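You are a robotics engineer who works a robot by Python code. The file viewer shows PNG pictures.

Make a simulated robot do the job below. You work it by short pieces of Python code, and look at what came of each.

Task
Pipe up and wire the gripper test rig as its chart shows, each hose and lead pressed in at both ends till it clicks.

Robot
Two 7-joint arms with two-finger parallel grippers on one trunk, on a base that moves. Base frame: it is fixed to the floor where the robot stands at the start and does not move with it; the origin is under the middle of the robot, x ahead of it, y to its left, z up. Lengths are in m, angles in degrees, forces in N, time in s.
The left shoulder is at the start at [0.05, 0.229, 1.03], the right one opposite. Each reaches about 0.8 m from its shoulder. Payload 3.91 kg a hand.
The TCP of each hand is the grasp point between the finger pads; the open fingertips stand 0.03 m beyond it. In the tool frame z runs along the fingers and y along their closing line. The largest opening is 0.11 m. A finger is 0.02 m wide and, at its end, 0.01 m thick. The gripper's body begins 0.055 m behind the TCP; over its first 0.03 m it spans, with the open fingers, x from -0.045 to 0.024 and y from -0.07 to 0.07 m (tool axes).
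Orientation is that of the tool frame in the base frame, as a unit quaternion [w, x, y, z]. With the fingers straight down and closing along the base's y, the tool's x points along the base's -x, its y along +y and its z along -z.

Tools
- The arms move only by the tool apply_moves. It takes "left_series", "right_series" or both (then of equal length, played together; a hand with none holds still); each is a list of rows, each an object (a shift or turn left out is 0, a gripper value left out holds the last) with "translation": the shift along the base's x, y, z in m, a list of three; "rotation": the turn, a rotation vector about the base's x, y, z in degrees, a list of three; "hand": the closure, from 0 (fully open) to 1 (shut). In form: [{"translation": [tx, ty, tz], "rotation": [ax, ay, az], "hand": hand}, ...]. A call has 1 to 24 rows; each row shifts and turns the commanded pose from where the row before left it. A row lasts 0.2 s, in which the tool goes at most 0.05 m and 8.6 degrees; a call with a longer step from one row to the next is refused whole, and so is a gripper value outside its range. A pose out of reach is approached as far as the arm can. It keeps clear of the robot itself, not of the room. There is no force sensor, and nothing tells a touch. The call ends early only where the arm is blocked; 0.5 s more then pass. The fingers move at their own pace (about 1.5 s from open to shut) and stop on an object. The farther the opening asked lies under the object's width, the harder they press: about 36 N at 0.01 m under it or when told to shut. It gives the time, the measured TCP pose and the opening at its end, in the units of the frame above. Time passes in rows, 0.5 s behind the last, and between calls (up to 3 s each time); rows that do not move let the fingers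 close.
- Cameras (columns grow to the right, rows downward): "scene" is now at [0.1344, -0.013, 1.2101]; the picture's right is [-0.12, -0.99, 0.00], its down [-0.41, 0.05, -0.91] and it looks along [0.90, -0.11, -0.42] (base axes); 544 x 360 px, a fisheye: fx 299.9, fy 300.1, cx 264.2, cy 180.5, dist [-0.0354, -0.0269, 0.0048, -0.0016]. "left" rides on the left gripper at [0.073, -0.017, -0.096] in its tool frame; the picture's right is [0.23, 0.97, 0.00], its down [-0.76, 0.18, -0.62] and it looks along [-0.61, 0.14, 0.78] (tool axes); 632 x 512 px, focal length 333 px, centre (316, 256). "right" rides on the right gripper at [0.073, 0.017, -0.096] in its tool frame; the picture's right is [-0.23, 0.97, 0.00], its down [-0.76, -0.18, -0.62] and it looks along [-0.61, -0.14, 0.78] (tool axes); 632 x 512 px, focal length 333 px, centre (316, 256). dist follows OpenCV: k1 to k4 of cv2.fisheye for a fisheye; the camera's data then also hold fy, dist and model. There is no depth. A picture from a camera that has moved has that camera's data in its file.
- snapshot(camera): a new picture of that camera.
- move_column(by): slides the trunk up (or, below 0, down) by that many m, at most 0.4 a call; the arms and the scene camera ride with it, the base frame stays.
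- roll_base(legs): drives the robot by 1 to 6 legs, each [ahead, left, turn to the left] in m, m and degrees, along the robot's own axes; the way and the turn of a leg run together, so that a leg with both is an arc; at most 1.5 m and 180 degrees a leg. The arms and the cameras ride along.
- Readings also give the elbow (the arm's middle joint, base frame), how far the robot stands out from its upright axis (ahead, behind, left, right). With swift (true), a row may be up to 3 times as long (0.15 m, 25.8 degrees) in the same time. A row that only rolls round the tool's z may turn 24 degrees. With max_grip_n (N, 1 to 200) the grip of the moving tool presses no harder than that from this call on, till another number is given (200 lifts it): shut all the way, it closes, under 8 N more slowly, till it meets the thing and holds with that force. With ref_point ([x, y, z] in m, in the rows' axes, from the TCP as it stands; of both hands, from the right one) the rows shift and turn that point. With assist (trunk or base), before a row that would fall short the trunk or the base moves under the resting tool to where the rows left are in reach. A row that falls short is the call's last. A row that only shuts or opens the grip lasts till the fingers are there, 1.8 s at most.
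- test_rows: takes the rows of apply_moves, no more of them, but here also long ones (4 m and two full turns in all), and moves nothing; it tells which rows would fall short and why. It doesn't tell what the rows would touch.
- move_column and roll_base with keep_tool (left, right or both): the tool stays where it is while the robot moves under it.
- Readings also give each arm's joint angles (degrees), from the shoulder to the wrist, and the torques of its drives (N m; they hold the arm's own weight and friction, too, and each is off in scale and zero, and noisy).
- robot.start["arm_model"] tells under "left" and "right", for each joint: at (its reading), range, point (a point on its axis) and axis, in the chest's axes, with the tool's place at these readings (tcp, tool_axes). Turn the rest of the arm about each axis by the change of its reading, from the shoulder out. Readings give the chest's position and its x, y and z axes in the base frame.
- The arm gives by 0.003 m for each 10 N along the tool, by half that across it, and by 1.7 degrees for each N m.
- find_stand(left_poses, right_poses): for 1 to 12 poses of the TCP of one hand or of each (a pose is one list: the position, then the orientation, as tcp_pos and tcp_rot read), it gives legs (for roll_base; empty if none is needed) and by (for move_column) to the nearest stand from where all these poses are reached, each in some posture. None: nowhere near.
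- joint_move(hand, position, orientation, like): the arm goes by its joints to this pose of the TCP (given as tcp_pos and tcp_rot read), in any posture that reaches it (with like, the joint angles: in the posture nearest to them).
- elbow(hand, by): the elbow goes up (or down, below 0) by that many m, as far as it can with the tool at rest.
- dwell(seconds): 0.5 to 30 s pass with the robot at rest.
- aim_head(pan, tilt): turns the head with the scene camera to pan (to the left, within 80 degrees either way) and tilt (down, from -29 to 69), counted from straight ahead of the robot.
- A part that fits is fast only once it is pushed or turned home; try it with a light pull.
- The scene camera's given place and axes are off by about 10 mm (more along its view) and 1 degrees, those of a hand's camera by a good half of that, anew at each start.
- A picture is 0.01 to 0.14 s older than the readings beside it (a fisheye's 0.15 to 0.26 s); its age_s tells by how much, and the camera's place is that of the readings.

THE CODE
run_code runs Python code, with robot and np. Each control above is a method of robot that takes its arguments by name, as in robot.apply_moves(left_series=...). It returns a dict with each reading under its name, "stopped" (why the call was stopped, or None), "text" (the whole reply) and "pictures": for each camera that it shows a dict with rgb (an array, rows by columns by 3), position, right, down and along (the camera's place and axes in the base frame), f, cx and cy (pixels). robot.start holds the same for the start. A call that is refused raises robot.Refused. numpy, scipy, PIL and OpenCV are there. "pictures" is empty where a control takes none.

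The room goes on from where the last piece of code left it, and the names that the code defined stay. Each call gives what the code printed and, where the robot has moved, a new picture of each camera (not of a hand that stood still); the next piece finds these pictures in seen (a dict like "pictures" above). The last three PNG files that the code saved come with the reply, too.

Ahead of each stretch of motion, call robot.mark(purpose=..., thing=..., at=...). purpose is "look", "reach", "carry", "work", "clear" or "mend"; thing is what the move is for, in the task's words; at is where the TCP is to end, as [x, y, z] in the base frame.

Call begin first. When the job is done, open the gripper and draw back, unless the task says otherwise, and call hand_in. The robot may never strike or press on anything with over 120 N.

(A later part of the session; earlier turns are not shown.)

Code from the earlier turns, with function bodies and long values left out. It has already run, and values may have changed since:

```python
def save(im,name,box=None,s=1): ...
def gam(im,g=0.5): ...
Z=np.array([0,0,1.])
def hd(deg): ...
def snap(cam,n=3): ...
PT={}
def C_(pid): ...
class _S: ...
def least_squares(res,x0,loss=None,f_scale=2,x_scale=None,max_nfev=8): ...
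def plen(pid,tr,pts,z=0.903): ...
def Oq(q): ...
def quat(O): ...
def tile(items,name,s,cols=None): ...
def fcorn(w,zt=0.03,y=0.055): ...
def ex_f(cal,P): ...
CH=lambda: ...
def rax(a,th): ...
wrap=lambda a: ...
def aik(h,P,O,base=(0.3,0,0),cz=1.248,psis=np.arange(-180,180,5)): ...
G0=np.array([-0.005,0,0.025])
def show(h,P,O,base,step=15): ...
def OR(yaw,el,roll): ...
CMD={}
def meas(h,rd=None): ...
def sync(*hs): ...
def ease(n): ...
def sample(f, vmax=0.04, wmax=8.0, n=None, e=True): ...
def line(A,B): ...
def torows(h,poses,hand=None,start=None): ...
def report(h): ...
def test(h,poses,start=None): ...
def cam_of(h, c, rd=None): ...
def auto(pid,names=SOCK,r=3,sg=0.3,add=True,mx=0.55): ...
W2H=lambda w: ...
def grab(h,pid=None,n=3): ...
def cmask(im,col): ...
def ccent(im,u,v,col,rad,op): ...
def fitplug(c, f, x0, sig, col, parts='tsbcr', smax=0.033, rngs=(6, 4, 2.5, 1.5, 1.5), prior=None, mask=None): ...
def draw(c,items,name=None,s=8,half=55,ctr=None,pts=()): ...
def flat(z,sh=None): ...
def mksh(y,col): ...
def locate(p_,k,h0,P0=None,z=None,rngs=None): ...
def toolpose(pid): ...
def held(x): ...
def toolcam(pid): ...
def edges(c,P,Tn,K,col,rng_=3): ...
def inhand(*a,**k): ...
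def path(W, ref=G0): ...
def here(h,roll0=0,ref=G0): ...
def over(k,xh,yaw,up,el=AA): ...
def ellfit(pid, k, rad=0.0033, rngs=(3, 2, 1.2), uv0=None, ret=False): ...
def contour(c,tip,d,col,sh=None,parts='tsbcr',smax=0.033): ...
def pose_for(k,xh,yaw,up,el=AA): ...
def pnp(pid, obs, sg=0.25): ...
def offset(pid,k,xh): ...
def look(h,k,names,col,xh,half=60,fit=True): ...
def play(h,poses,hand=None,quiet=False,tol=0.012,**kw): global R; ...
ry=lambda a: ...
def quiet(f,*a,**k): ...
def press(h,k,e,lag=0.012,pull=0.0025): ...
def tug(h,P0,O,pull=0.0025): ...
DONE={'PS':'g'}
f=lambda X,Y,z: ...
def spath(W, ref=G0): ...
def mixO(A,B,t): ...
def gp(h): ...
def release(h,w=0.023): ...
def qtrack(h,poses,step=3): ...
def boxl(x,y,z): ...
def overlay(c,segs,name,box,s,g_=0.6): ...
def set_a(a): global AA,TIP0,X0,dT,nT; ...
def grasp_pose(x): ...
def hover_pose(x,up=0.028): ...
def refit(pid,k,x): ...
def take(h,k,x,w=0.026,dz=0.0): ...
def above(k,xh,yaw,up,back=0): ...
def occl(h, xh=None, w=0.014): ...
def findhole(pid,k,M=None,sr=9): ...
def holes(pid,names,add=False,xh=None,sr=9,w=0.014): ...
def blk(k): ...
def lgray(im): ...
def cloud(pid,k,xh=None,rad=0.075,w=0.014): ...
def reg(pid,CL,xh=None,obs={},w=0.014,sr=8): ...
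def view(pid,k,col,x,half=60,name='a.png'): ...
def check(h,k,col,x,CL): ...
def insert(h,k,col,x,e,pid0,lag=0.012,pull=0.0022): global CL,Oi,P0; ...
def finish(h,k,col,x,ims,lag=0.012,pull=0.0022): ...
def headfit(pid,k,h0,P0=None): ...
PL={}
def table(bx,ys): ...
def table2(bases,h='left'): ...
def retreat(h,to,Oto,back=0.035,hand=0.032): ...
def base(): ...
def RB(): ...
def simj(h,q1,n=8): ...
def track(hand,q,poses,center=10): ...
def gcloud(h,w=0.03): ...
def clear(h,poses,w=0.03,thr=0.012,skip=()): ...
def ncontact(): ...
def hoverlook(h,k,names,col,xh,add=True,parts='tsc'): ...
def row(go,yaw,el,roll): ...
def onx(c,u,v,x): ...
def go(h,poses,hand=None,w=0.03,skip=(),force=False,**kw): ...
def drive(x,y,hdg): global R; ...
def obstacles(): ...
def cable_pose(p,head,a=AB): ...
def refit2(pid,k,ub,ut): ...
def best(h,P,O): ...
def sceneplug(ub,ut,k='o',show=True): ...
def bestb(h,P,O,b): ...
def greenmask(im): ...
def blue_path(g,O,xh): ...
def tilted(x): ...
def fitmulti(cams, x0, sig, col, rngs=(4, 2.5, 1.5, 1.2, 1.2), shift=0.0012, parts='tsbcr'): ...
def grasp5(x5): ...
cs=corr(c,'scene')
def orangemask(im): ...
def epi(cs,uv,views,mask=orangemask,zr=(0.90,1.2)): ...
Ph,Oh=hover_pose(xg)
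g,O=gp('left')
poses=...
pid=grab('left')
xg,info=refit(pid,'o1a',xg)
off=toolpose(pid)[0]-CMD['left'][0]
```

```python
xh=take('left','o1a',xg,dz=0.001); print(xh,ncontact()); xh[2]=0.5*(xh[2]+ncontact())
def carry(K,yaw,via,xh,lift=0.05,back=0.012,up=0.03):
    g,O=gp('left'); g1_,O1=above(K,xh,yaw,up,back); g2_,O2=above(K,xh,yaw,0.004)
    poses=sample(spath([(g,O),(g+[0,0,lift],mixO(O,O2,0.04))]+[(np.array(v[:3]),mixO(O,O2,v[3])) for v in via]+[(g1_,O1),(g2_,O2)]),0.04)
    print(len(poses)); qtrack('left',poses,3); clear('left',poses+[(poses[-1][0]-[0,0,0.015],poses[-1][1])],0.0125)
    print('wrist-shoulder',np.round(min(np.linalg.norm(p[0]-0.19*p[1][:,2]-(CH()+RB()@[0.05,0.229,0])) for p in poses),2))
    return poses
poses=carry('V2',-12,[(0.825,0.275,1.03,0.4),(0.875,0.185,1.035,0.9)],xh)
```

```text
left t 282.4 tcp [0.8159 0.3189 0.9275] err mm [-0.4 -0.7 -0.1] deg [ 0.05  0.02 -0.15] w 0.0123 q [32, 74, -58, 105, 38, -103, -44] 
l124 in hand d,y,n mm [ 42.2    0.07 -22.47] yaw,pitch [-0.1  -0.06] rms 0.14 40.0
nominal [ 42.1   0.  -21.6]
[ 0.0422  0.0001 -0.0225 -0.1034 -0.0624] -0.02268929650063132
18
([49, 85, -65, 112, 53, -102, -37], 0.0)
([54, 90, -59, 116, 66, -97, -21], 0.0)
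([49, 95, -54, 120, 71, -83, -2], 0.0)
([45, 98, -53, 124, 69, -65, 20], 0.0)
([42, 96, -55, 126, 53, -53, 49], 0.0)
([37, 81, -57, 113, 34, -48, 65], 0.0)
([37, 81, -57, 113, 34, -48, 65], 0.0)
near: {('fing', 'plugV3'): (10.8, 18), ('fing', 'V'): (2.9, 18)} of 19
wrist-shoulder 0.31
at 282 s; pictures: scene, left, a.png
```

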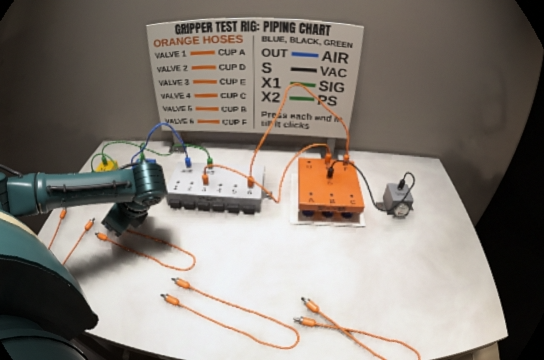

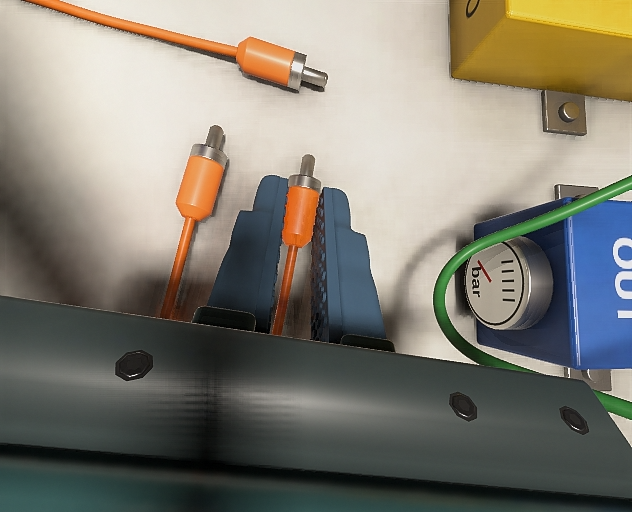

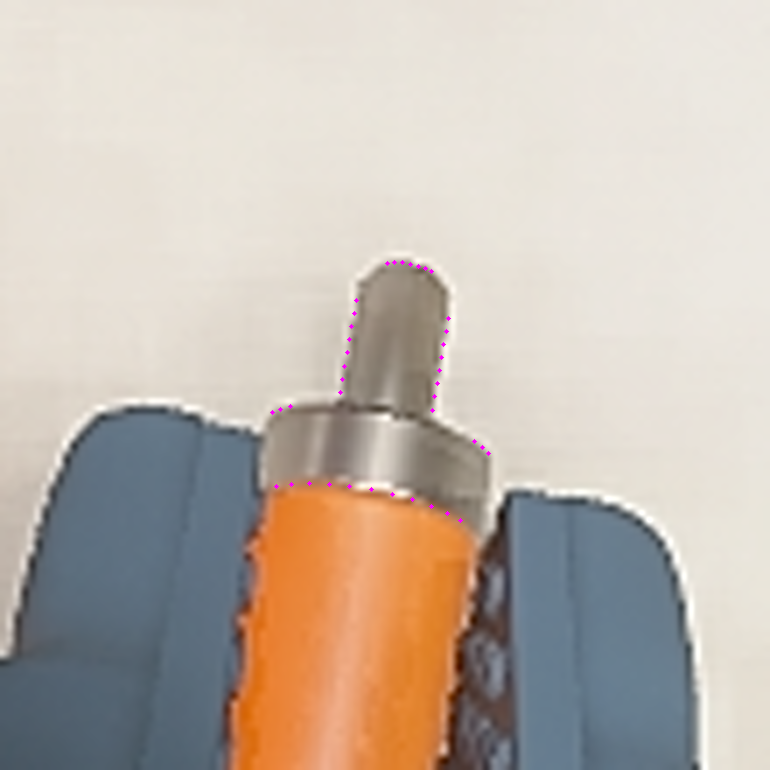

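```python
robot.mark(purpose='carry',thing='orange hose plug to valve 2',at=poses[-1][0].tolist())
go('left',poses,w=0.0125)
pid,x,e=hoverlook('left','V2',['V2','V1','V4','V5'],'o',xh)
```

```text
q [48, 96, -53, 121, 72, -77, 5] [37, 81, -57, 113, 34, -48, 65] max err 0.0
near: {('fing', 'plugV3'): (11.0, 17)} of 18
left t 286.5 tcp [0.9132 0.1614 0.9901] err mm [ 1.2  0.2 -0.6] deg [-0.16 -0.28  0.02] w 0.0126 q [39, 82, -59, 114, 34, -48, 66] 
l125 in hand d,y,n mm [ 42.03   0.4  -22.56] yaw,pitch [ 0.47 -0.03] rms 0.25 36.3
l125 V2:d[1.1, 0.4] sc0.66 rms0.22 n29; V1:d[0.9, 0.6] sc1.00 rms0.13 n36; V4:d[1.5, 0.6] sc1.00 rms0.15 n36; V5:d[2.0, 0.7] sc0.99 rms0.14 n36
dp [-0.4 -0.3  0. ] {'V2': [0.0, 0.1], 'V1': [-0.0, -0.1], 'V4': [0.0, 0.0], 'V5': [-0.1, -0.0]}
tip-hole mm [0.59 0.48 3.45] tool-cmd [ 0.43  0.27 -0.82] axis [ 0.006  0.006 -1.   ]
at 287 s; pictures: scene, left, a.png
```

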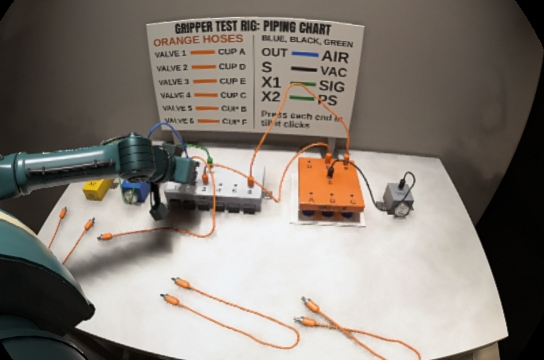

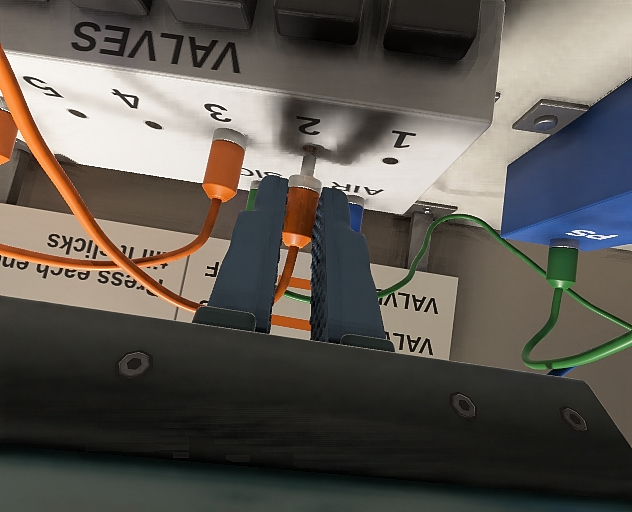

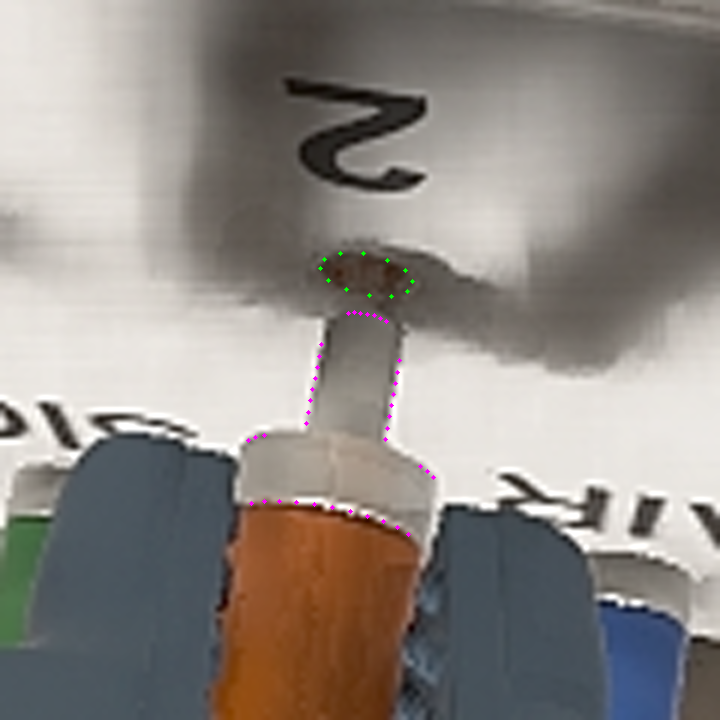

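```python
pV2=pid
ok=insert('left','V2','o',x,e,pid,lag=0.011,pull=0.002); print(ok,DONE)
```

```text
left t 287.8 tcp [0.9122 0.1604 0.9838] err mm [ 0.8 -0.3  2. ] deg [-0.25 -0.47  0.12] w 0.0126 q [38, 81, -59, 113, 33, -47, 67] 
reg [-0.2  0.6 -0.2] [ 0.04 -0.02 -0.07] n 865/963 rms 0.26
slip -0.09 tip-hole mm [ 0.03 -0.04 -2.84] tool-cmd [0.45 0.19 1.75] axis [ 0.006  0.007 -1.   ]
left t 288.6 tcp [0.912  0.1611 0.975 ] err mm [0.6 0.4 8.9] deg [-0.1  -1.44  0.25] w 0.0126 q [37, 80, -59, 112, 30, -47, 68] 
[0.46, 5.2, 1.12, 0.56, 1.08, 0.01, 0.0]
reg [-0.1 -0.2  0.1] [ 0.02 -0.   -0.21] n 630/729 rms 0.27
slip -0.15 tip-hole mm [  0.26  -0.07 -10.63] tool-cmd [ 0.42 -0.    9.48] axis [ 0.012  0.01  -1.   ]
left t 289.3 tcp [0.9123 0.161  0.9753] err mm [ 0.9  0.3 -3.8] deg [0.23 0.2  0.41] w 0.0126 q [38, 80, -59, 113, 32, -48, 67] 
[7.91, 7.16, 8.29, 2.13, -0.47, 0.73, 0.03]
reg [-0.3  0.   0.2] [-0.01 -0.06 -0.16] n 629/727 rms 0.28
slip -0.12 tip-hole mm [ -0.02  -0.   -10.6 ] tool-cmd [ 0.62 -0.09 -3.2 ] axis [ 0.     0.012 -1.   ]
HOLDS
True {'PS': 'g', 'X2': 'g', 'F': 'o', 'V6': 'o', 'VAC': 'k', 'S': 'k', 'V3': 'o', 'E': 'o', 'SIG': 'g', 'X1': 'g', 'OUT': 'b', 'AIR': 'b', 'V2': 'o'}
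at 289 s; pictures: scene, left, a.png
```

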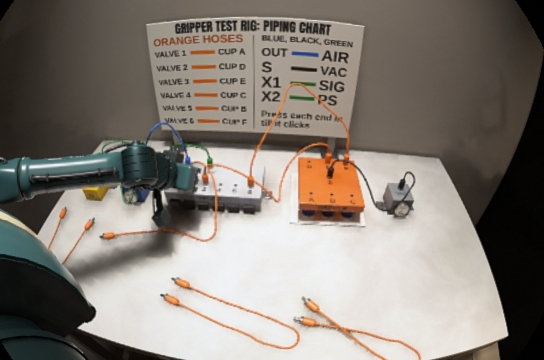

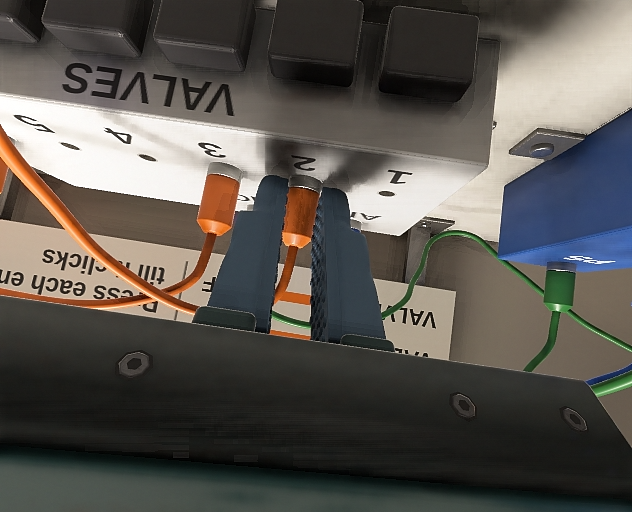

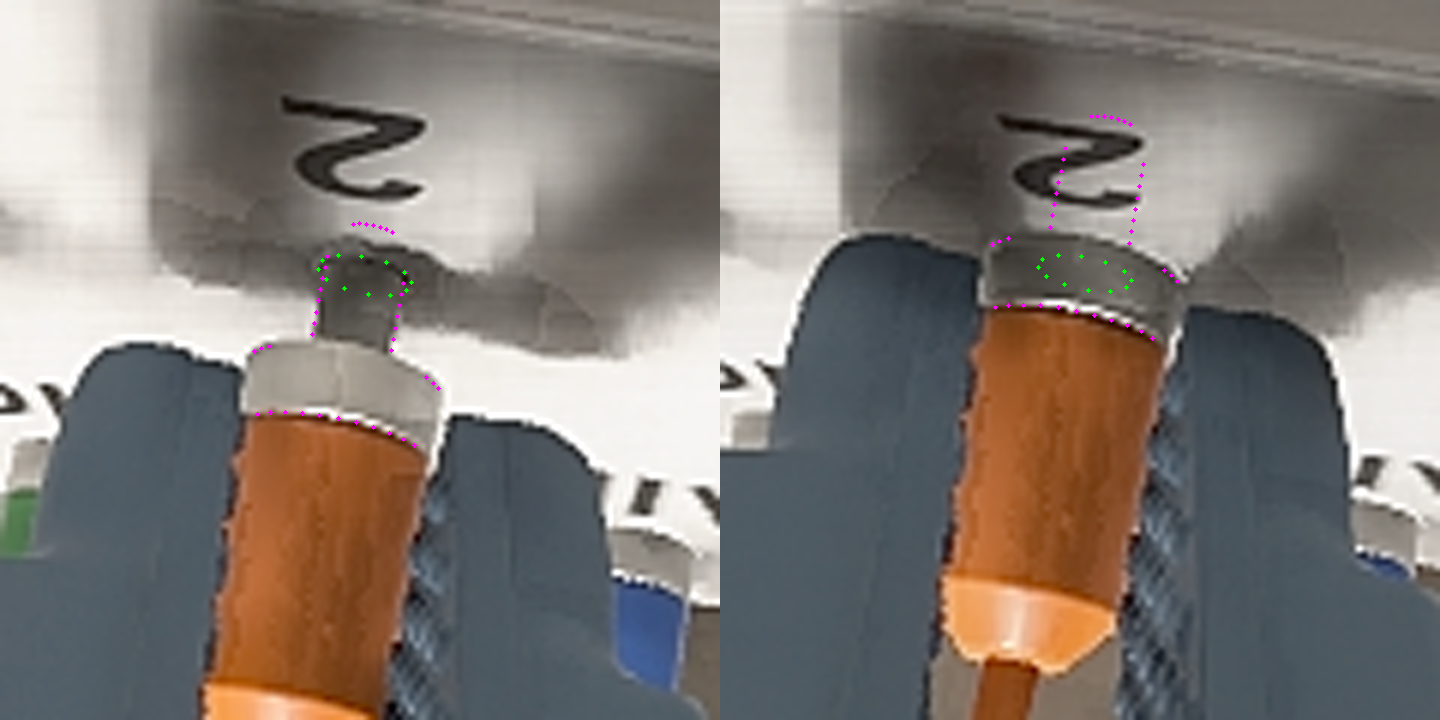

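```python
xg=sceneplug((110,236),(100,237.5),'o',True)
def reachpath(xg,via,back=0.055,hov=0.028):
    Ph,Oh=hover_pose(xg,hov); g,O=gp('left')
    poses=sample(spath([(g,O),(g-O[:,2]*back+[0,0,0.006],O)]+[(np.array(v[:3]),mixO(O,Oh,v[3])) for v in via]+[(Ph+[0,0,0.03],mixO(O,Oh,0.97)),(Ph,Oh)]),0.04)
    print(len(poses)); qtrack('left',poses,3); clear('left',poses+[grasp_pose(xg)],0.03); print(robot.test_rows(left_series=torows('left',(poses+[grasp_pose(xg)])[-24:] if len(poses)<24 else poses[::-2][::-1]))['text']); print(best('left',*grasp_pose(xg)))
    return poses
set_a(42); poses=reachpath(xg,[(0.85,0.20,1.05,0.25),(0.80,0.29,1.02,0.75)])
```

```text
init [0.7871 0.3273 0.905 ] 108.5 fit [  0.7867   0.3276 106.0915] 0.22 71.8
16
([39, 94, -53, 126, 49, -54, 56], 0.0)
([40, 96, -43, 123, 74, -72, 26], 0.0)
([35, 91, -36, 117, 78, -92, 5], 0.0)
([46, 85, -50, 111, 72, -108, -11], 0.0)
([62, 78, -82, 103, 64, -110, -23], 0.0)
([66, 76, -90, 101, 64, -107, -22], 0.0)
near: {('fing', 'plugV3'): (8.0, 0), ('fing', 'plugV2'): (9.5, 0), ('fing', 'table'): (0.3, 16)} of 17
every row is in reach
[  91   71 -126   98   71  -96  -17   19  115]
at 289 s; pictures: scene, a.png
```

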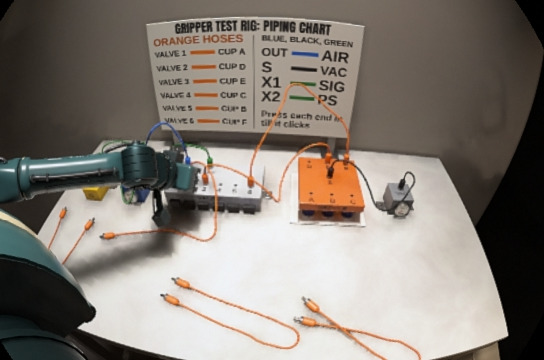

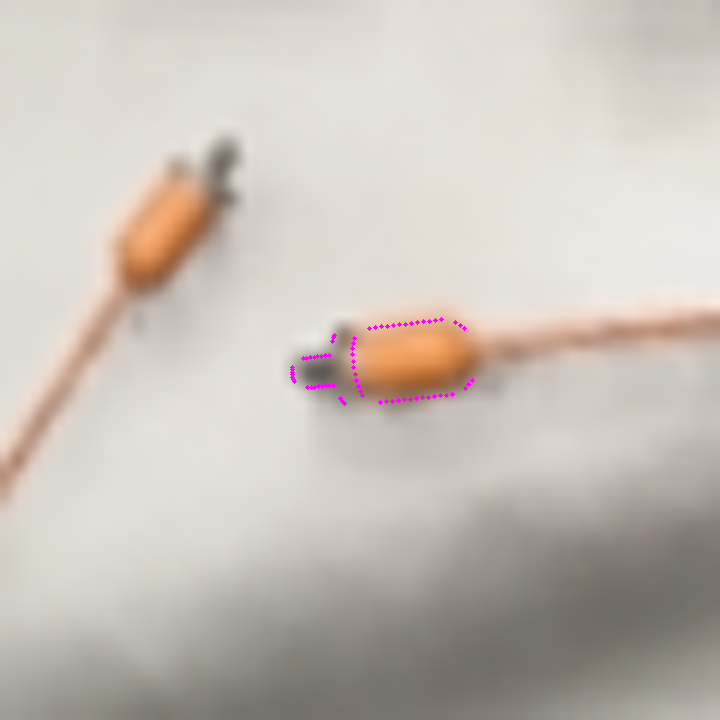

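```python
release('left',0.021)
robot.mark(purpose='reach',thing='other plug of the valve 2 hose',at=grasp_pose(xg)[0].tolist())
play('left',poses,hand=[None,None,None]+[W2H(0.032)]*(len(poses)-3))
pid=grab('left'); xg,info=refit(pid,'o1b',xg); off=toolpose(pid)[0]-CMD['left'][0]; print(off)
```

```text
left t 294.1 tcp [0.7923 0.3123 0.9559] err mm [ 1.5 -1.1  0.6] deg [ 0.13 -0.23 -0.25] w 0.0324 q [37, 73, -55, 101, 56, -115, -27] 
o1b [  0.7867   0.3278 107.454 ] rms 0.28 n 70.6
[ 0.0021 -0.0013 -0.0001]
at 294 s; pictures: scene, left, a.png
```

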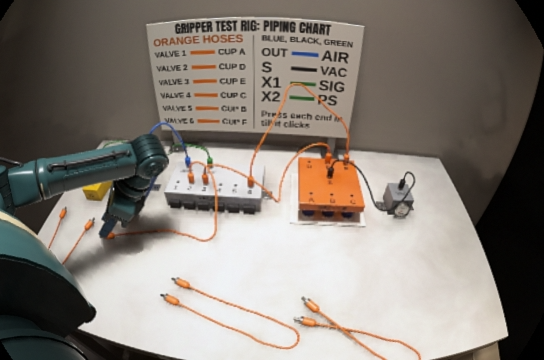

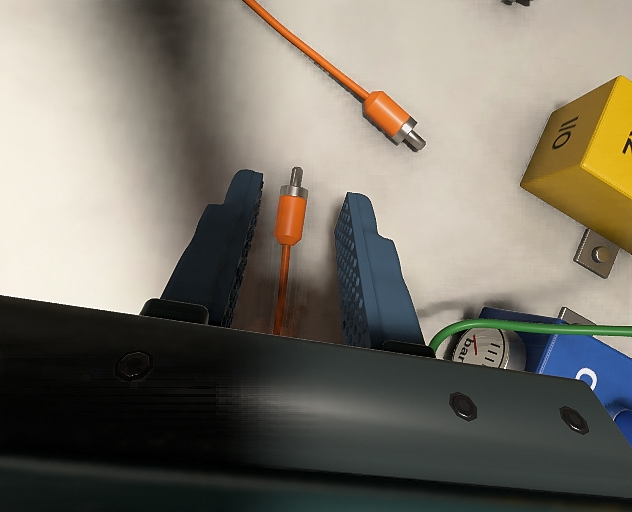

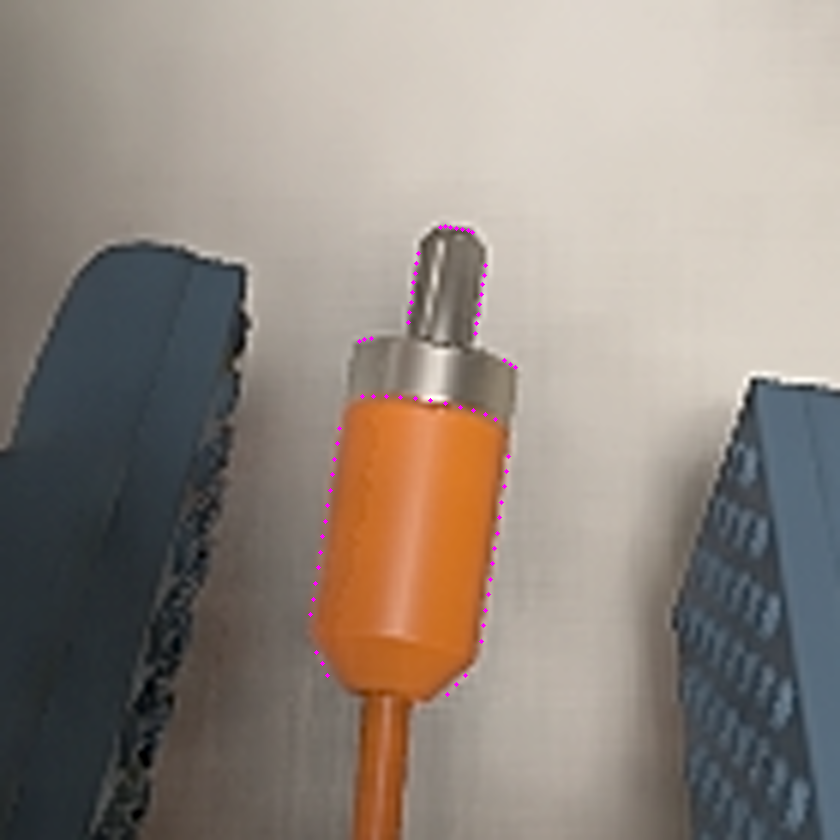

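```python
xh=take('left','o1b',xg-np.r_[off[:2]*0.7,0],dz=0.001); print(xh,ncontact()); xh[2]=0.5*(xh[2]+ncontact())
poses=carry('D',-3,[(0.755,0.27,1.07,0.2),(0.745,0.13,1.12,0.5),(0.81,-0.04,1.10,0.85),(0.90,-0.10,1.04,1.0)],xh,back=0.04,up=0.016)
print(np.round([np.linalg.norm(p[0]+p[1]@G0-PT['V2']-[0,0,.02]) for p in poses],2))
```

```text
left t 296.1 tcp [0.7906 0.3122 0.929 ] err mm [ 1.  -2.4  0.7] deg [ 0.19 -0.05 -0.23] w 0.0122 q [35, 71, -56, 98, 54, -112, -25] 
l130 in hand d,y,n mm [ 41.59  -0.04 -23.7 ] yaw,pitch [-0.35 -0.16] rms 0.18 40.0
nominal [ 41.3   0.  -22.3]
[ 0.0416 -0.     -0.0237 -0.3508 -0.1553] -0.023417259403459206
21
([66, 84, -77, 110, 70, -113, -17], 0.0)
([91, 86, -83, 123, 85, -113, 5], 0.0236)
([109, 76, -93, 132, 92, -108, 38], 0.0)
([111, 59, -99, 132, 79, -94, 71], 0.0)
([101, 43, -102, 122, 56, -90, 94], 0.0)
([81, 35, -93, 101, 33, -84, 94], 0.0)
([71, 29, -81, 77, 27, -71, 78], 0.0)
([71, 29, -81, 77, 27, -71, 78], 0.0)
near: {('fing', 'C'): (3.1, 21)} of 22
wrist-shoulder 0.28
[0.23 0.23 0.23 0.23 0.24 0.24 0.24 0.24 0.24 0.25 0.25 0.25 0.26 0.27 0.27 0.27 0.27 0.27 0.27 0.28 0.28]
at 296 s; pictures: scene, left, a.png
```

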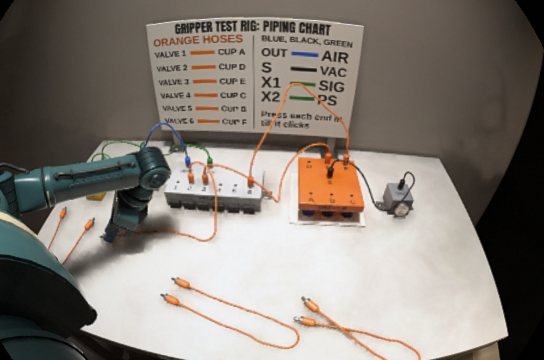

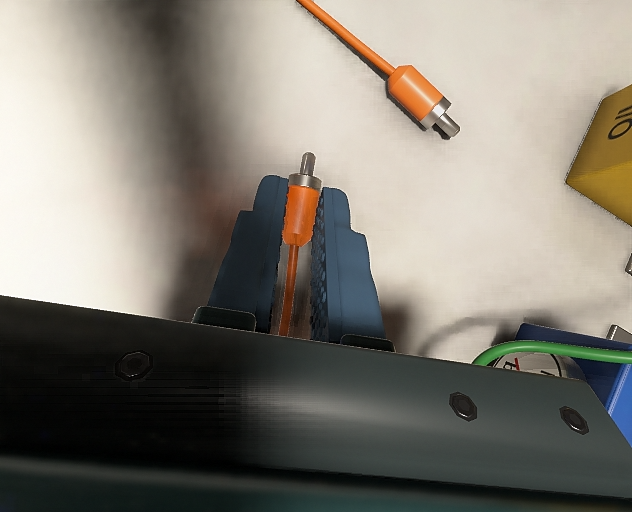

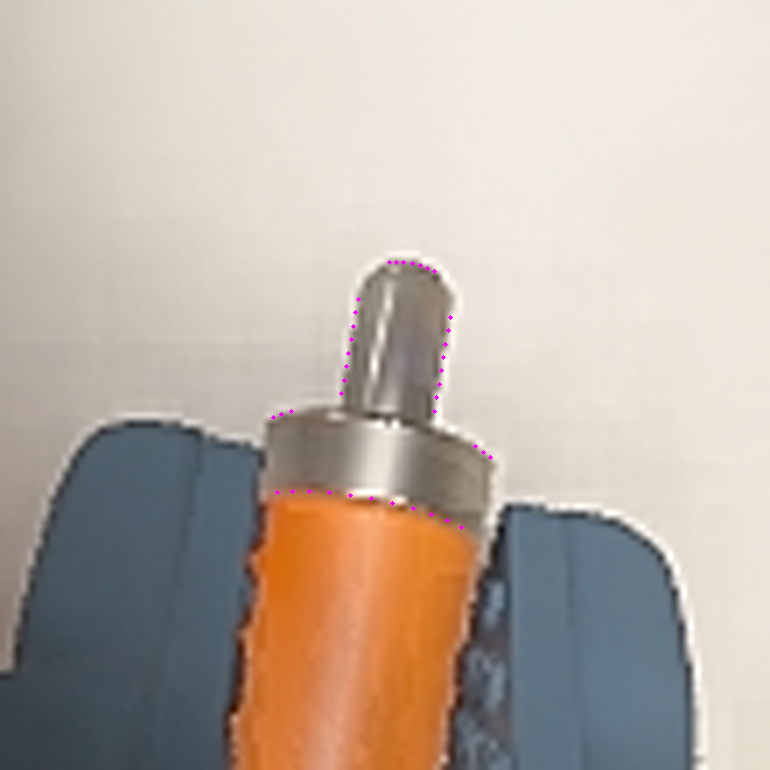

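```python
poses=carry('D',-3,[(0.775,0.28,1.03,0.3),(0.77,0.14,1.10,0.48),(0.79,-0.03,1.10,0.62),(0.855,-0.10,1.07,0.92),(0.92,-0.107,1.025,1.0)],xh,lift=0.04,back=0.04,up=0.016)
print(np.round([p[0]+p[1]@G0 for p in poses[-8:]],3)); print(robot.test_rows(left_series=torows('left',poses))['text'])
```

```text
23
([61, 85, -73, 110, 70, -107, -14], 0.0)
([64, 90, -62, 122, 79, -105, 6], 0.0)
([92, 77, -80, 128, 86, -108, 33], 0.0)
([109, 56, -100, 124, 87, -96, 56], 0.0)
([108, 41, -103, 117, 76, -89, 76], 0.0)
([96, 36, -101, 112, 50, -88, 95], 0.0)
([77, 33, -89, 92, 30, -79, 88], 0.0)
([71, 29, -81, 77, 27, -71, 79], 0.0)
near: {('fing', 'C'): (3.1, 23)} of 24
wrist-shoulder 0.31
[[ 0.818 -0.077  1.09 ]
 [ 0.836 -0.092  1.08 ]
 [ 0.857 -0.1    1.069]
 [ 0.888 -0.105  1.046]
 [ 0.92  -0.107  1.025]
 [ 0.955 -0.109  1.009]
 [ 0.991 -0.111  0.997]
 [ 1.01  -0.112  0.992]]
every row is in reach
at 296 s; pictures: scene
```

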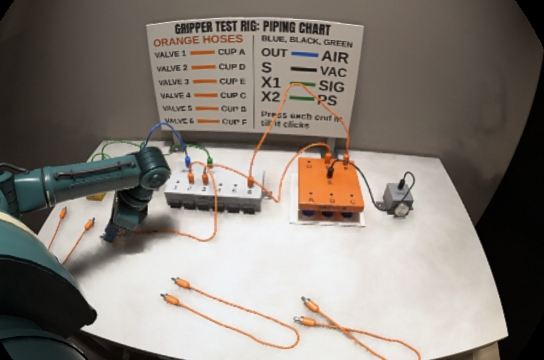

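```python
robot.mark(purpose='carry',thing='valve 2 hose plug to cup D',at=poses[-1][0].tolist())
play('left',poses[:-3])
pid=grab('left'); ob=holes(pid,['D','A','B'],False,xh); c,_=snap('scene',2); save(gam(c['rgb'],0.8),'b.png',(150,70,400,270),5)
```

```text
left t 300.6 tcp [ 0.8981 -0.1084  1.0364] err mm [ 0.2 -2.6 -1.7] deg [ 0.16 -0.18  0.08] w 0.0122 q [81, 34, -94, 100, 33, -84, 94] 
l131 D:d[5.0, -6.2] sc0.68 rms0.57 n35 BAD; A:d[-1.3, 2.0] sc1.00 rms0.09 n36; B:d[-0.2, 2.4] sc1.00 rms0.10 n28
at 301 s; pictures: scene, left, b.png
```

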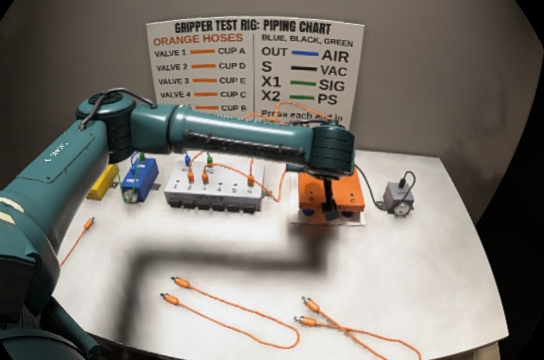

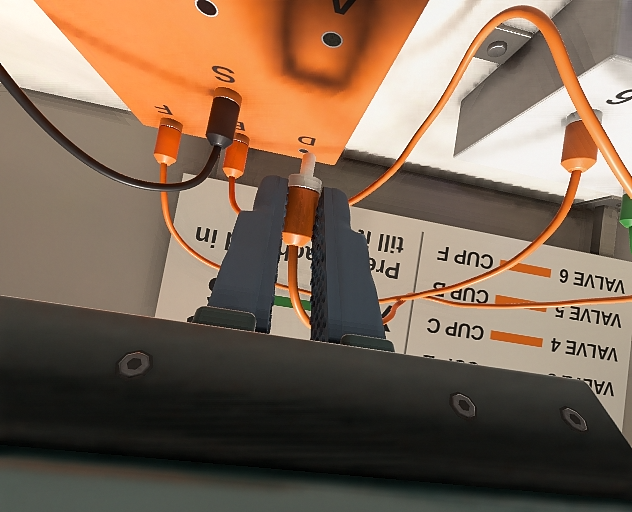

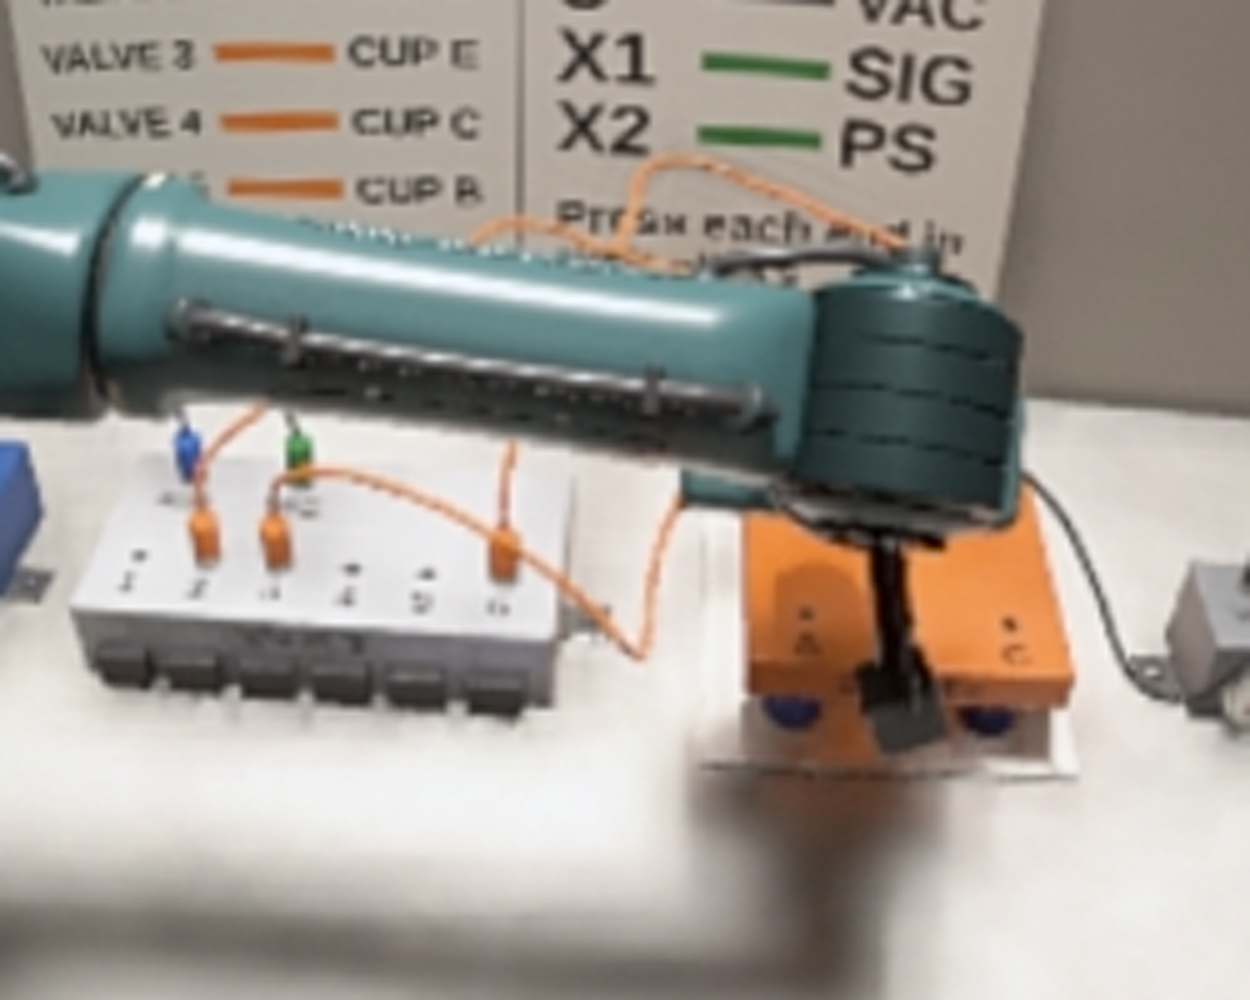

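```python
play('left',[(p+[0,0.002,0.001],o) for p,o in poses[-3:]])
pid,x,e=hoverlook('left','D',['D','A'],'o',xh)
```

```text
left t 302.2 tcp [ 0.9877 -0.111   1.0061] err mm [-0.  -2.3  0.3] deg [ 0.22  0.05 -0.04] w 0.0122 q [79, 30, -94, 77, 34, -68, 85] 
l132 in hand d,y,n mm [ 41.23   0.1  -23.54] yaw,pitch [ 0.01 -0.14] rms 0.28 32.0
l132 D:d[-0.9, 2.5] sc0.48 rms0.36 n34; A:none
dp [-0.3  0.1 -0.8] {'D': [0.0, -0.0]}
tip-hole mm [0.24 0.4  4.51] tool-cmd [ 0.26 -1.93 -0.71] axis [ 0.002  0.005 -1.   ]
at 302 s; pictures: scene, left, a.png
```

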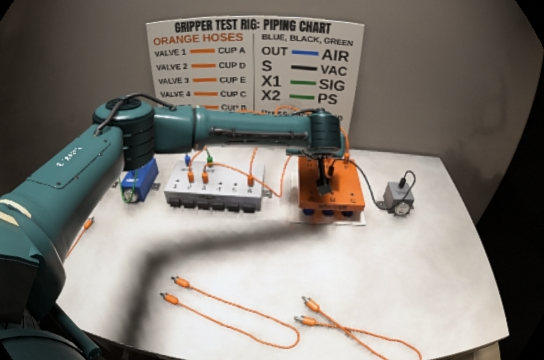

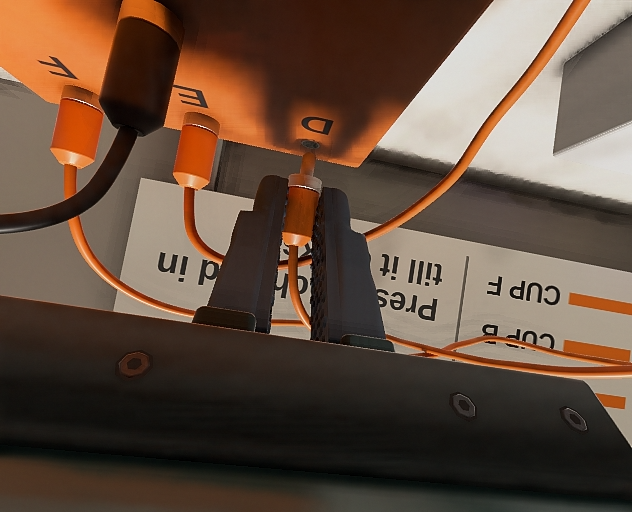

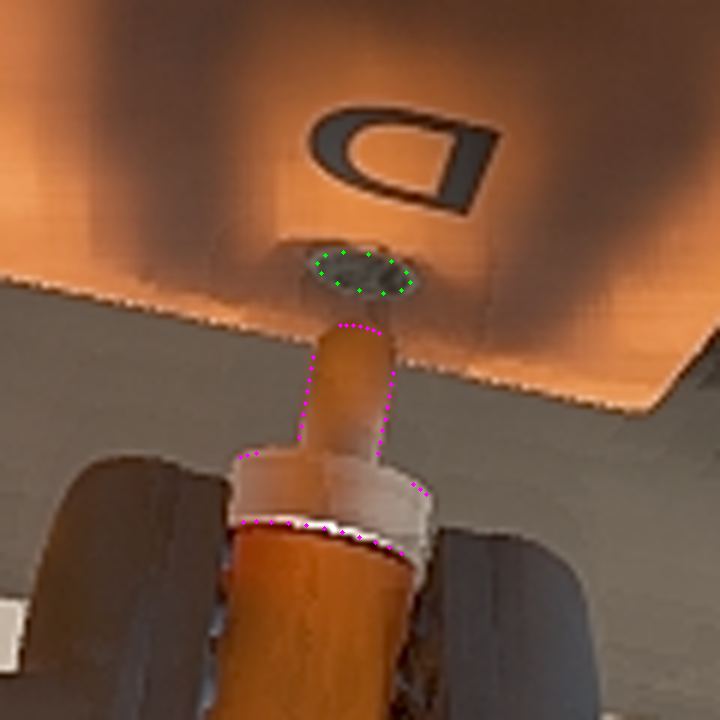

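```python
ok=insert('left','D','o',x,e,pid,lag=0.011,pull=0.002); print(ok,DONE)
```

```text
left t 303.4 tcp [ 0.9871 -0.1107  0.9963] err mm [-0.4 -1.6  0.5] deg [-0.05 -0.4  -0.03] w 0.0122 q [78, 30, -94, 77, 33, -67, 85] 
reg [0.  0.4 0. ] [ 0.04 -0.05 -0.14] n 532/693 rms 0.25
slip -0.08 tip-hole mm [ 0.06 -0.07 -3.09] tool-cmd [ 0.15 -1.73  1.51] axis [ 0.006  0.001 -1.   ]
left t 304.3 tcp [ 0.9869 -0.1107  0.9894] err mm [-0.6 -1.6  9.3] deg [ 0.02 -1.21  0.02] w 0.0122 q [77, 29, -94, 76, 32, -66, 86] 
[5.8, 1.09, 2.43, 0.13, 1.46, -0.16, 0.04]
reg [ 0.5  0.5 -0.1] [ 0.01  0.03 -0.14] n 412/598 rms 0.27
slip -0.11 tip-hole mm [  0.16  -0.14 -10.6 ] tool-cmd [ 0.2  -1.77  9.64] axis [ 0.007  0.001 -1.   ]
left t 305.0 tcp [ 0.9874 -0.1105  0.9898] err mm [-0.1 -1.4 -3.3] deg [-0.24  0.47 -0.37] w 0.0122 q [78, 30, -93, 76, 33, -66, 85] 
[17.73, 3.04, 8.45, -0.29, -1.36, -0.48, -0.06]
reg [ 0.4 -0.5 -0.1] [ 0.04 -0.04  0.1 ] n 435/599 rms 0.26
slip -0.11 tip-hole mm [  0.41  -0.09 -10.71] tool-cmd [ 0.99 -1.61 -3.17] axis [-0.006 -0.002 -1.   ]
HOLDS
True {'PS': 'g', 'X2': 'g', 'F': 'o', 'V6': 'o', 'VAC': 'k', 'S': 'k', 'V3': 'o', 'E': 'o', 'SIG': 'g', 'X1': 'g', 'OUT': 'b', 'AIR': 'b', 'V2': 'o', 'D': 'o'}
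at 305 s; pictures: scene, left, a.png
```

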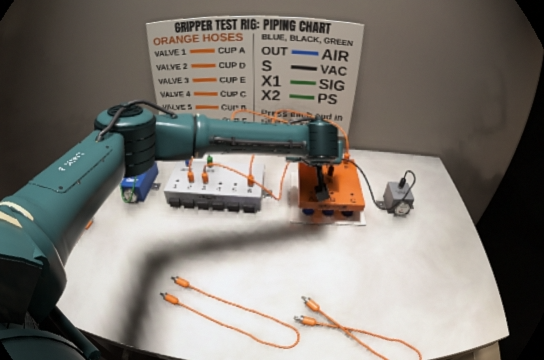

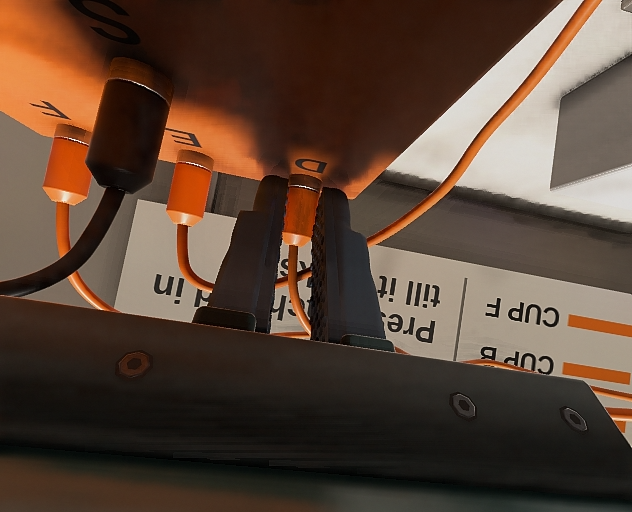

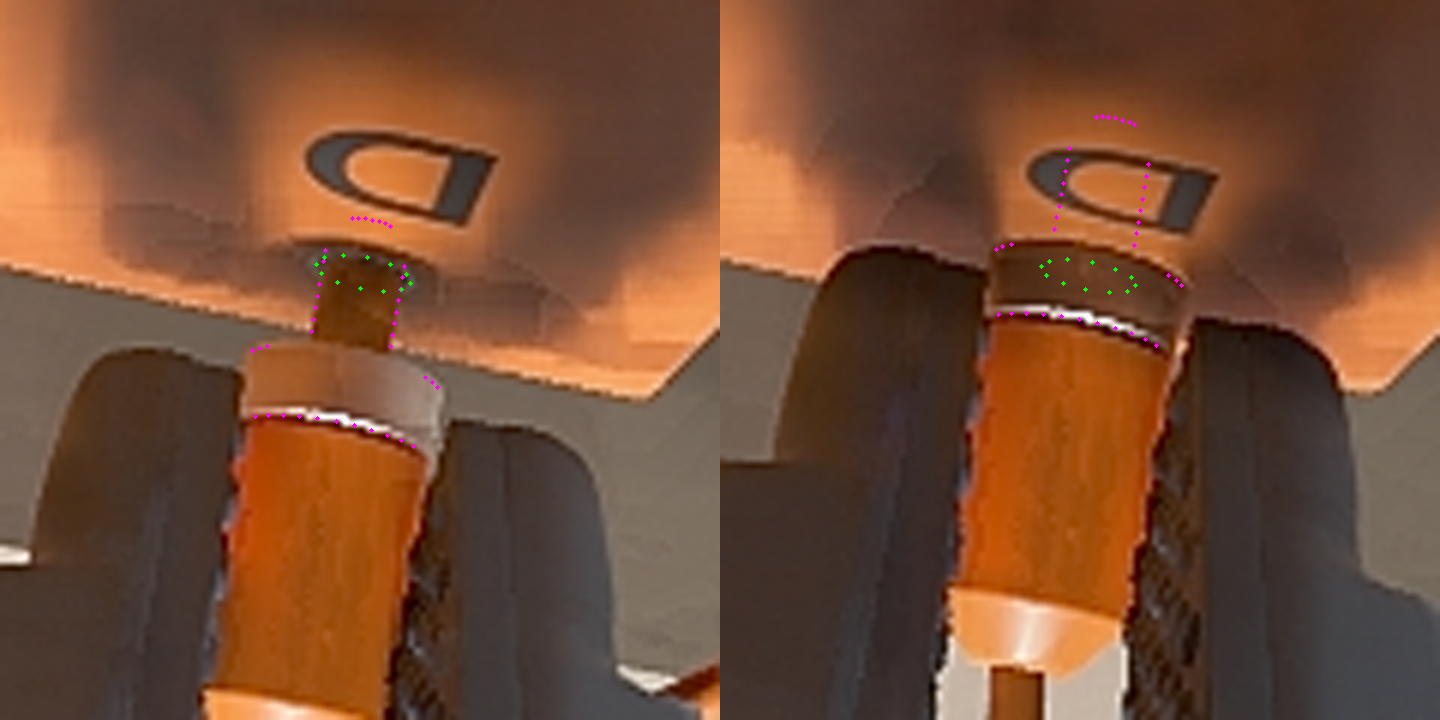

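```python
CMD['left']=(CMD['left'][0]+[0.0,-0.001,0],CMD['left'][1])
xo=sceneplug((307,322),(295,320),'o',False); xg=sceneplug((311,306),(303,297),'o',True); print(PL['o3a'],PL['o3b'])
set_a(42); poses=reachpath(xg,[(0.90,-0.11,1.07,0.06),(0.76,-0.11,1.05,0.55)])
save(gam(C_('l85')['rgb'],0.8),'b.png',None,1.5)
```

```text
init [ 0.6337 -0.1018  0.905 ] 79.6 fit [ 0.6341 -0.1007 75.9641] 0.3 65.3
init [ 0.6634 -0.1088  0.905 ] 37.0 fit [ 0.6647 -0.1087 45.3655] 0.15 69.1
[ 0.636  -0.0995 74.9792] [ 0.6663 -0.1075 45.6717]
22
([78, 35, -84, 97, 34, -86, 82], 0.0)
([92, 35, -96, 110, 50, -91, 75], 0.0)
([102, 31, -104, 112, 64, -90, 60], 0.0)
([107, 25, -109, 112, 75, -91, 43], 0.0)
([109, 16, -113, 112, 84, -92, 27], 0.0)
([108, 6, -117, 110, 90, -94, 14], 0.0)
([99, -3, -121, 103, 87, -98, -4], 0.0)
([95, -3, -122, 101, 84, -99, -6], 0.0)
near: {('fing', 'plugD'): (9.3, 0), ('fing', 'table'): (0.3, 22)} of 23
every row is in reach
[  90   -4 -124   98   81  -98   -6   17  115]
at 305 s; pictures: scene, a.png, b.png
```

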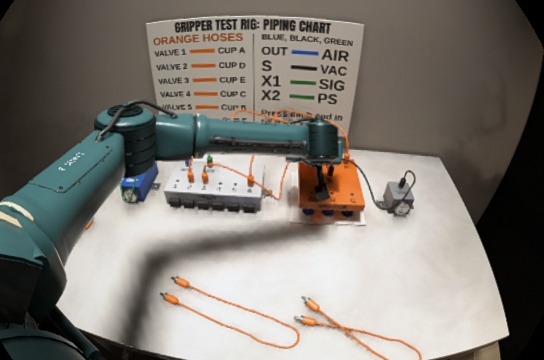

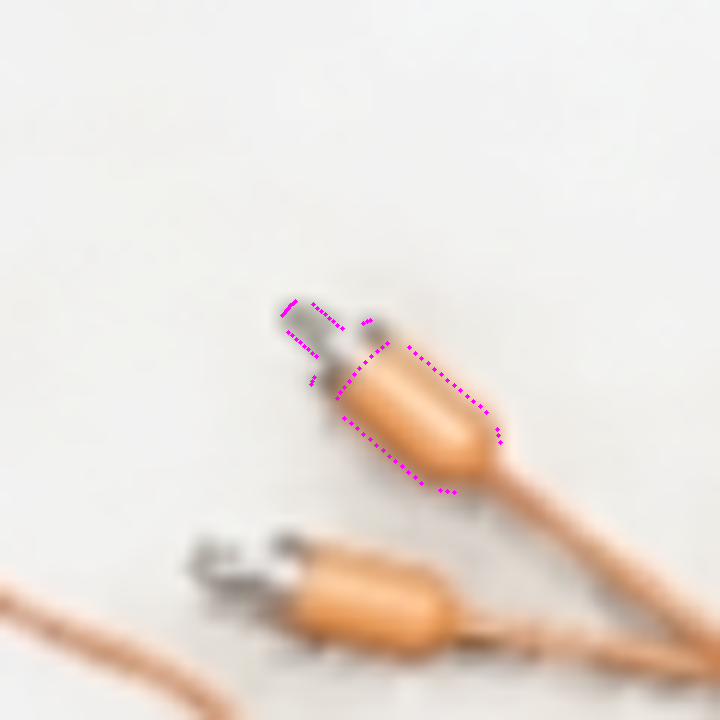

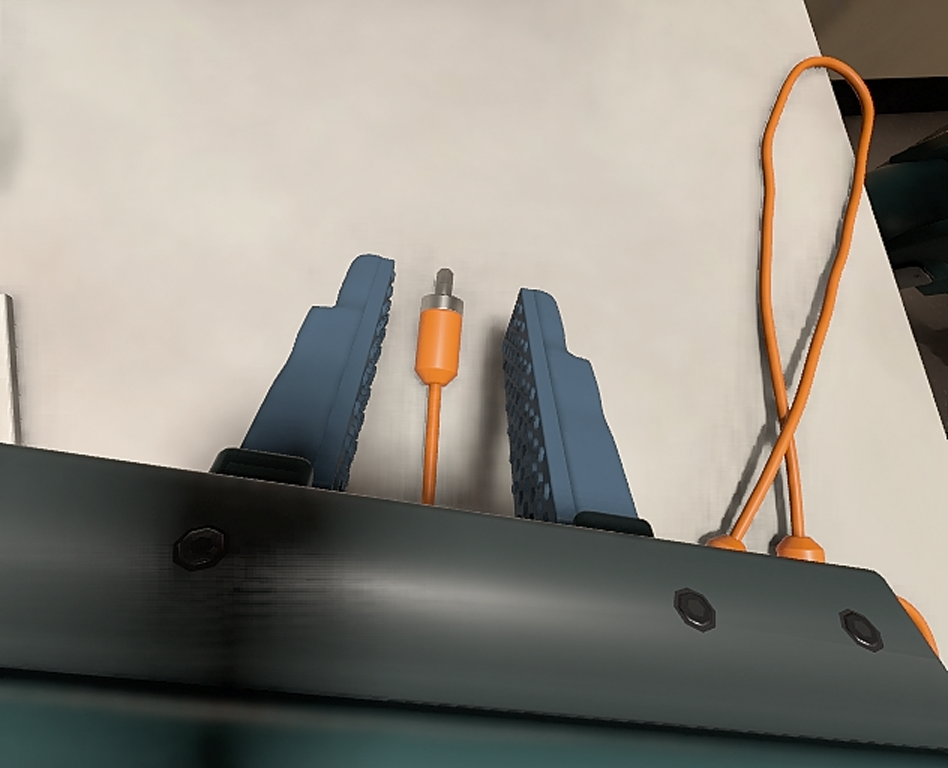

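```python
release('left',0.021)
robot.mark(purpose='reach',thing='plug of an orange hose (for valve 5 to cup B)',at=grasp_pose(xg)[0].tolist())
play('left',poses,hand=[None,None,None]+[W2H(0.028)]*(len(poses)-3))
pid=grab('left'); xg,info=refit(pid,'o3b',xg); off=toolpose(pid)[0]-CMD['left'][0]; print(off)
d_=hd(xg[2]); l_=np.cross(Z,d_); p=np.r_[xo[:2]-xg[:2],0]; print(p@d_,p@l_)
```

```text
left t 311.5 tcp [ 0.6522 -0.1182  0.9532] err mm [-2.2  1.  -2.1] deg [ 0.1  -0.09 -0.25] w 0.0283 q [93, -3, -122, 100, 82, -100, -6] 
o3b [ 0.6642 -0.1071 45.4588] rms 0.2 n 69.5
[-0.0021  0.0004 -0.003 ]
-0.01655732925043312 0.025973802140507703
at 311 s; pictures: scene, left, a.png
```

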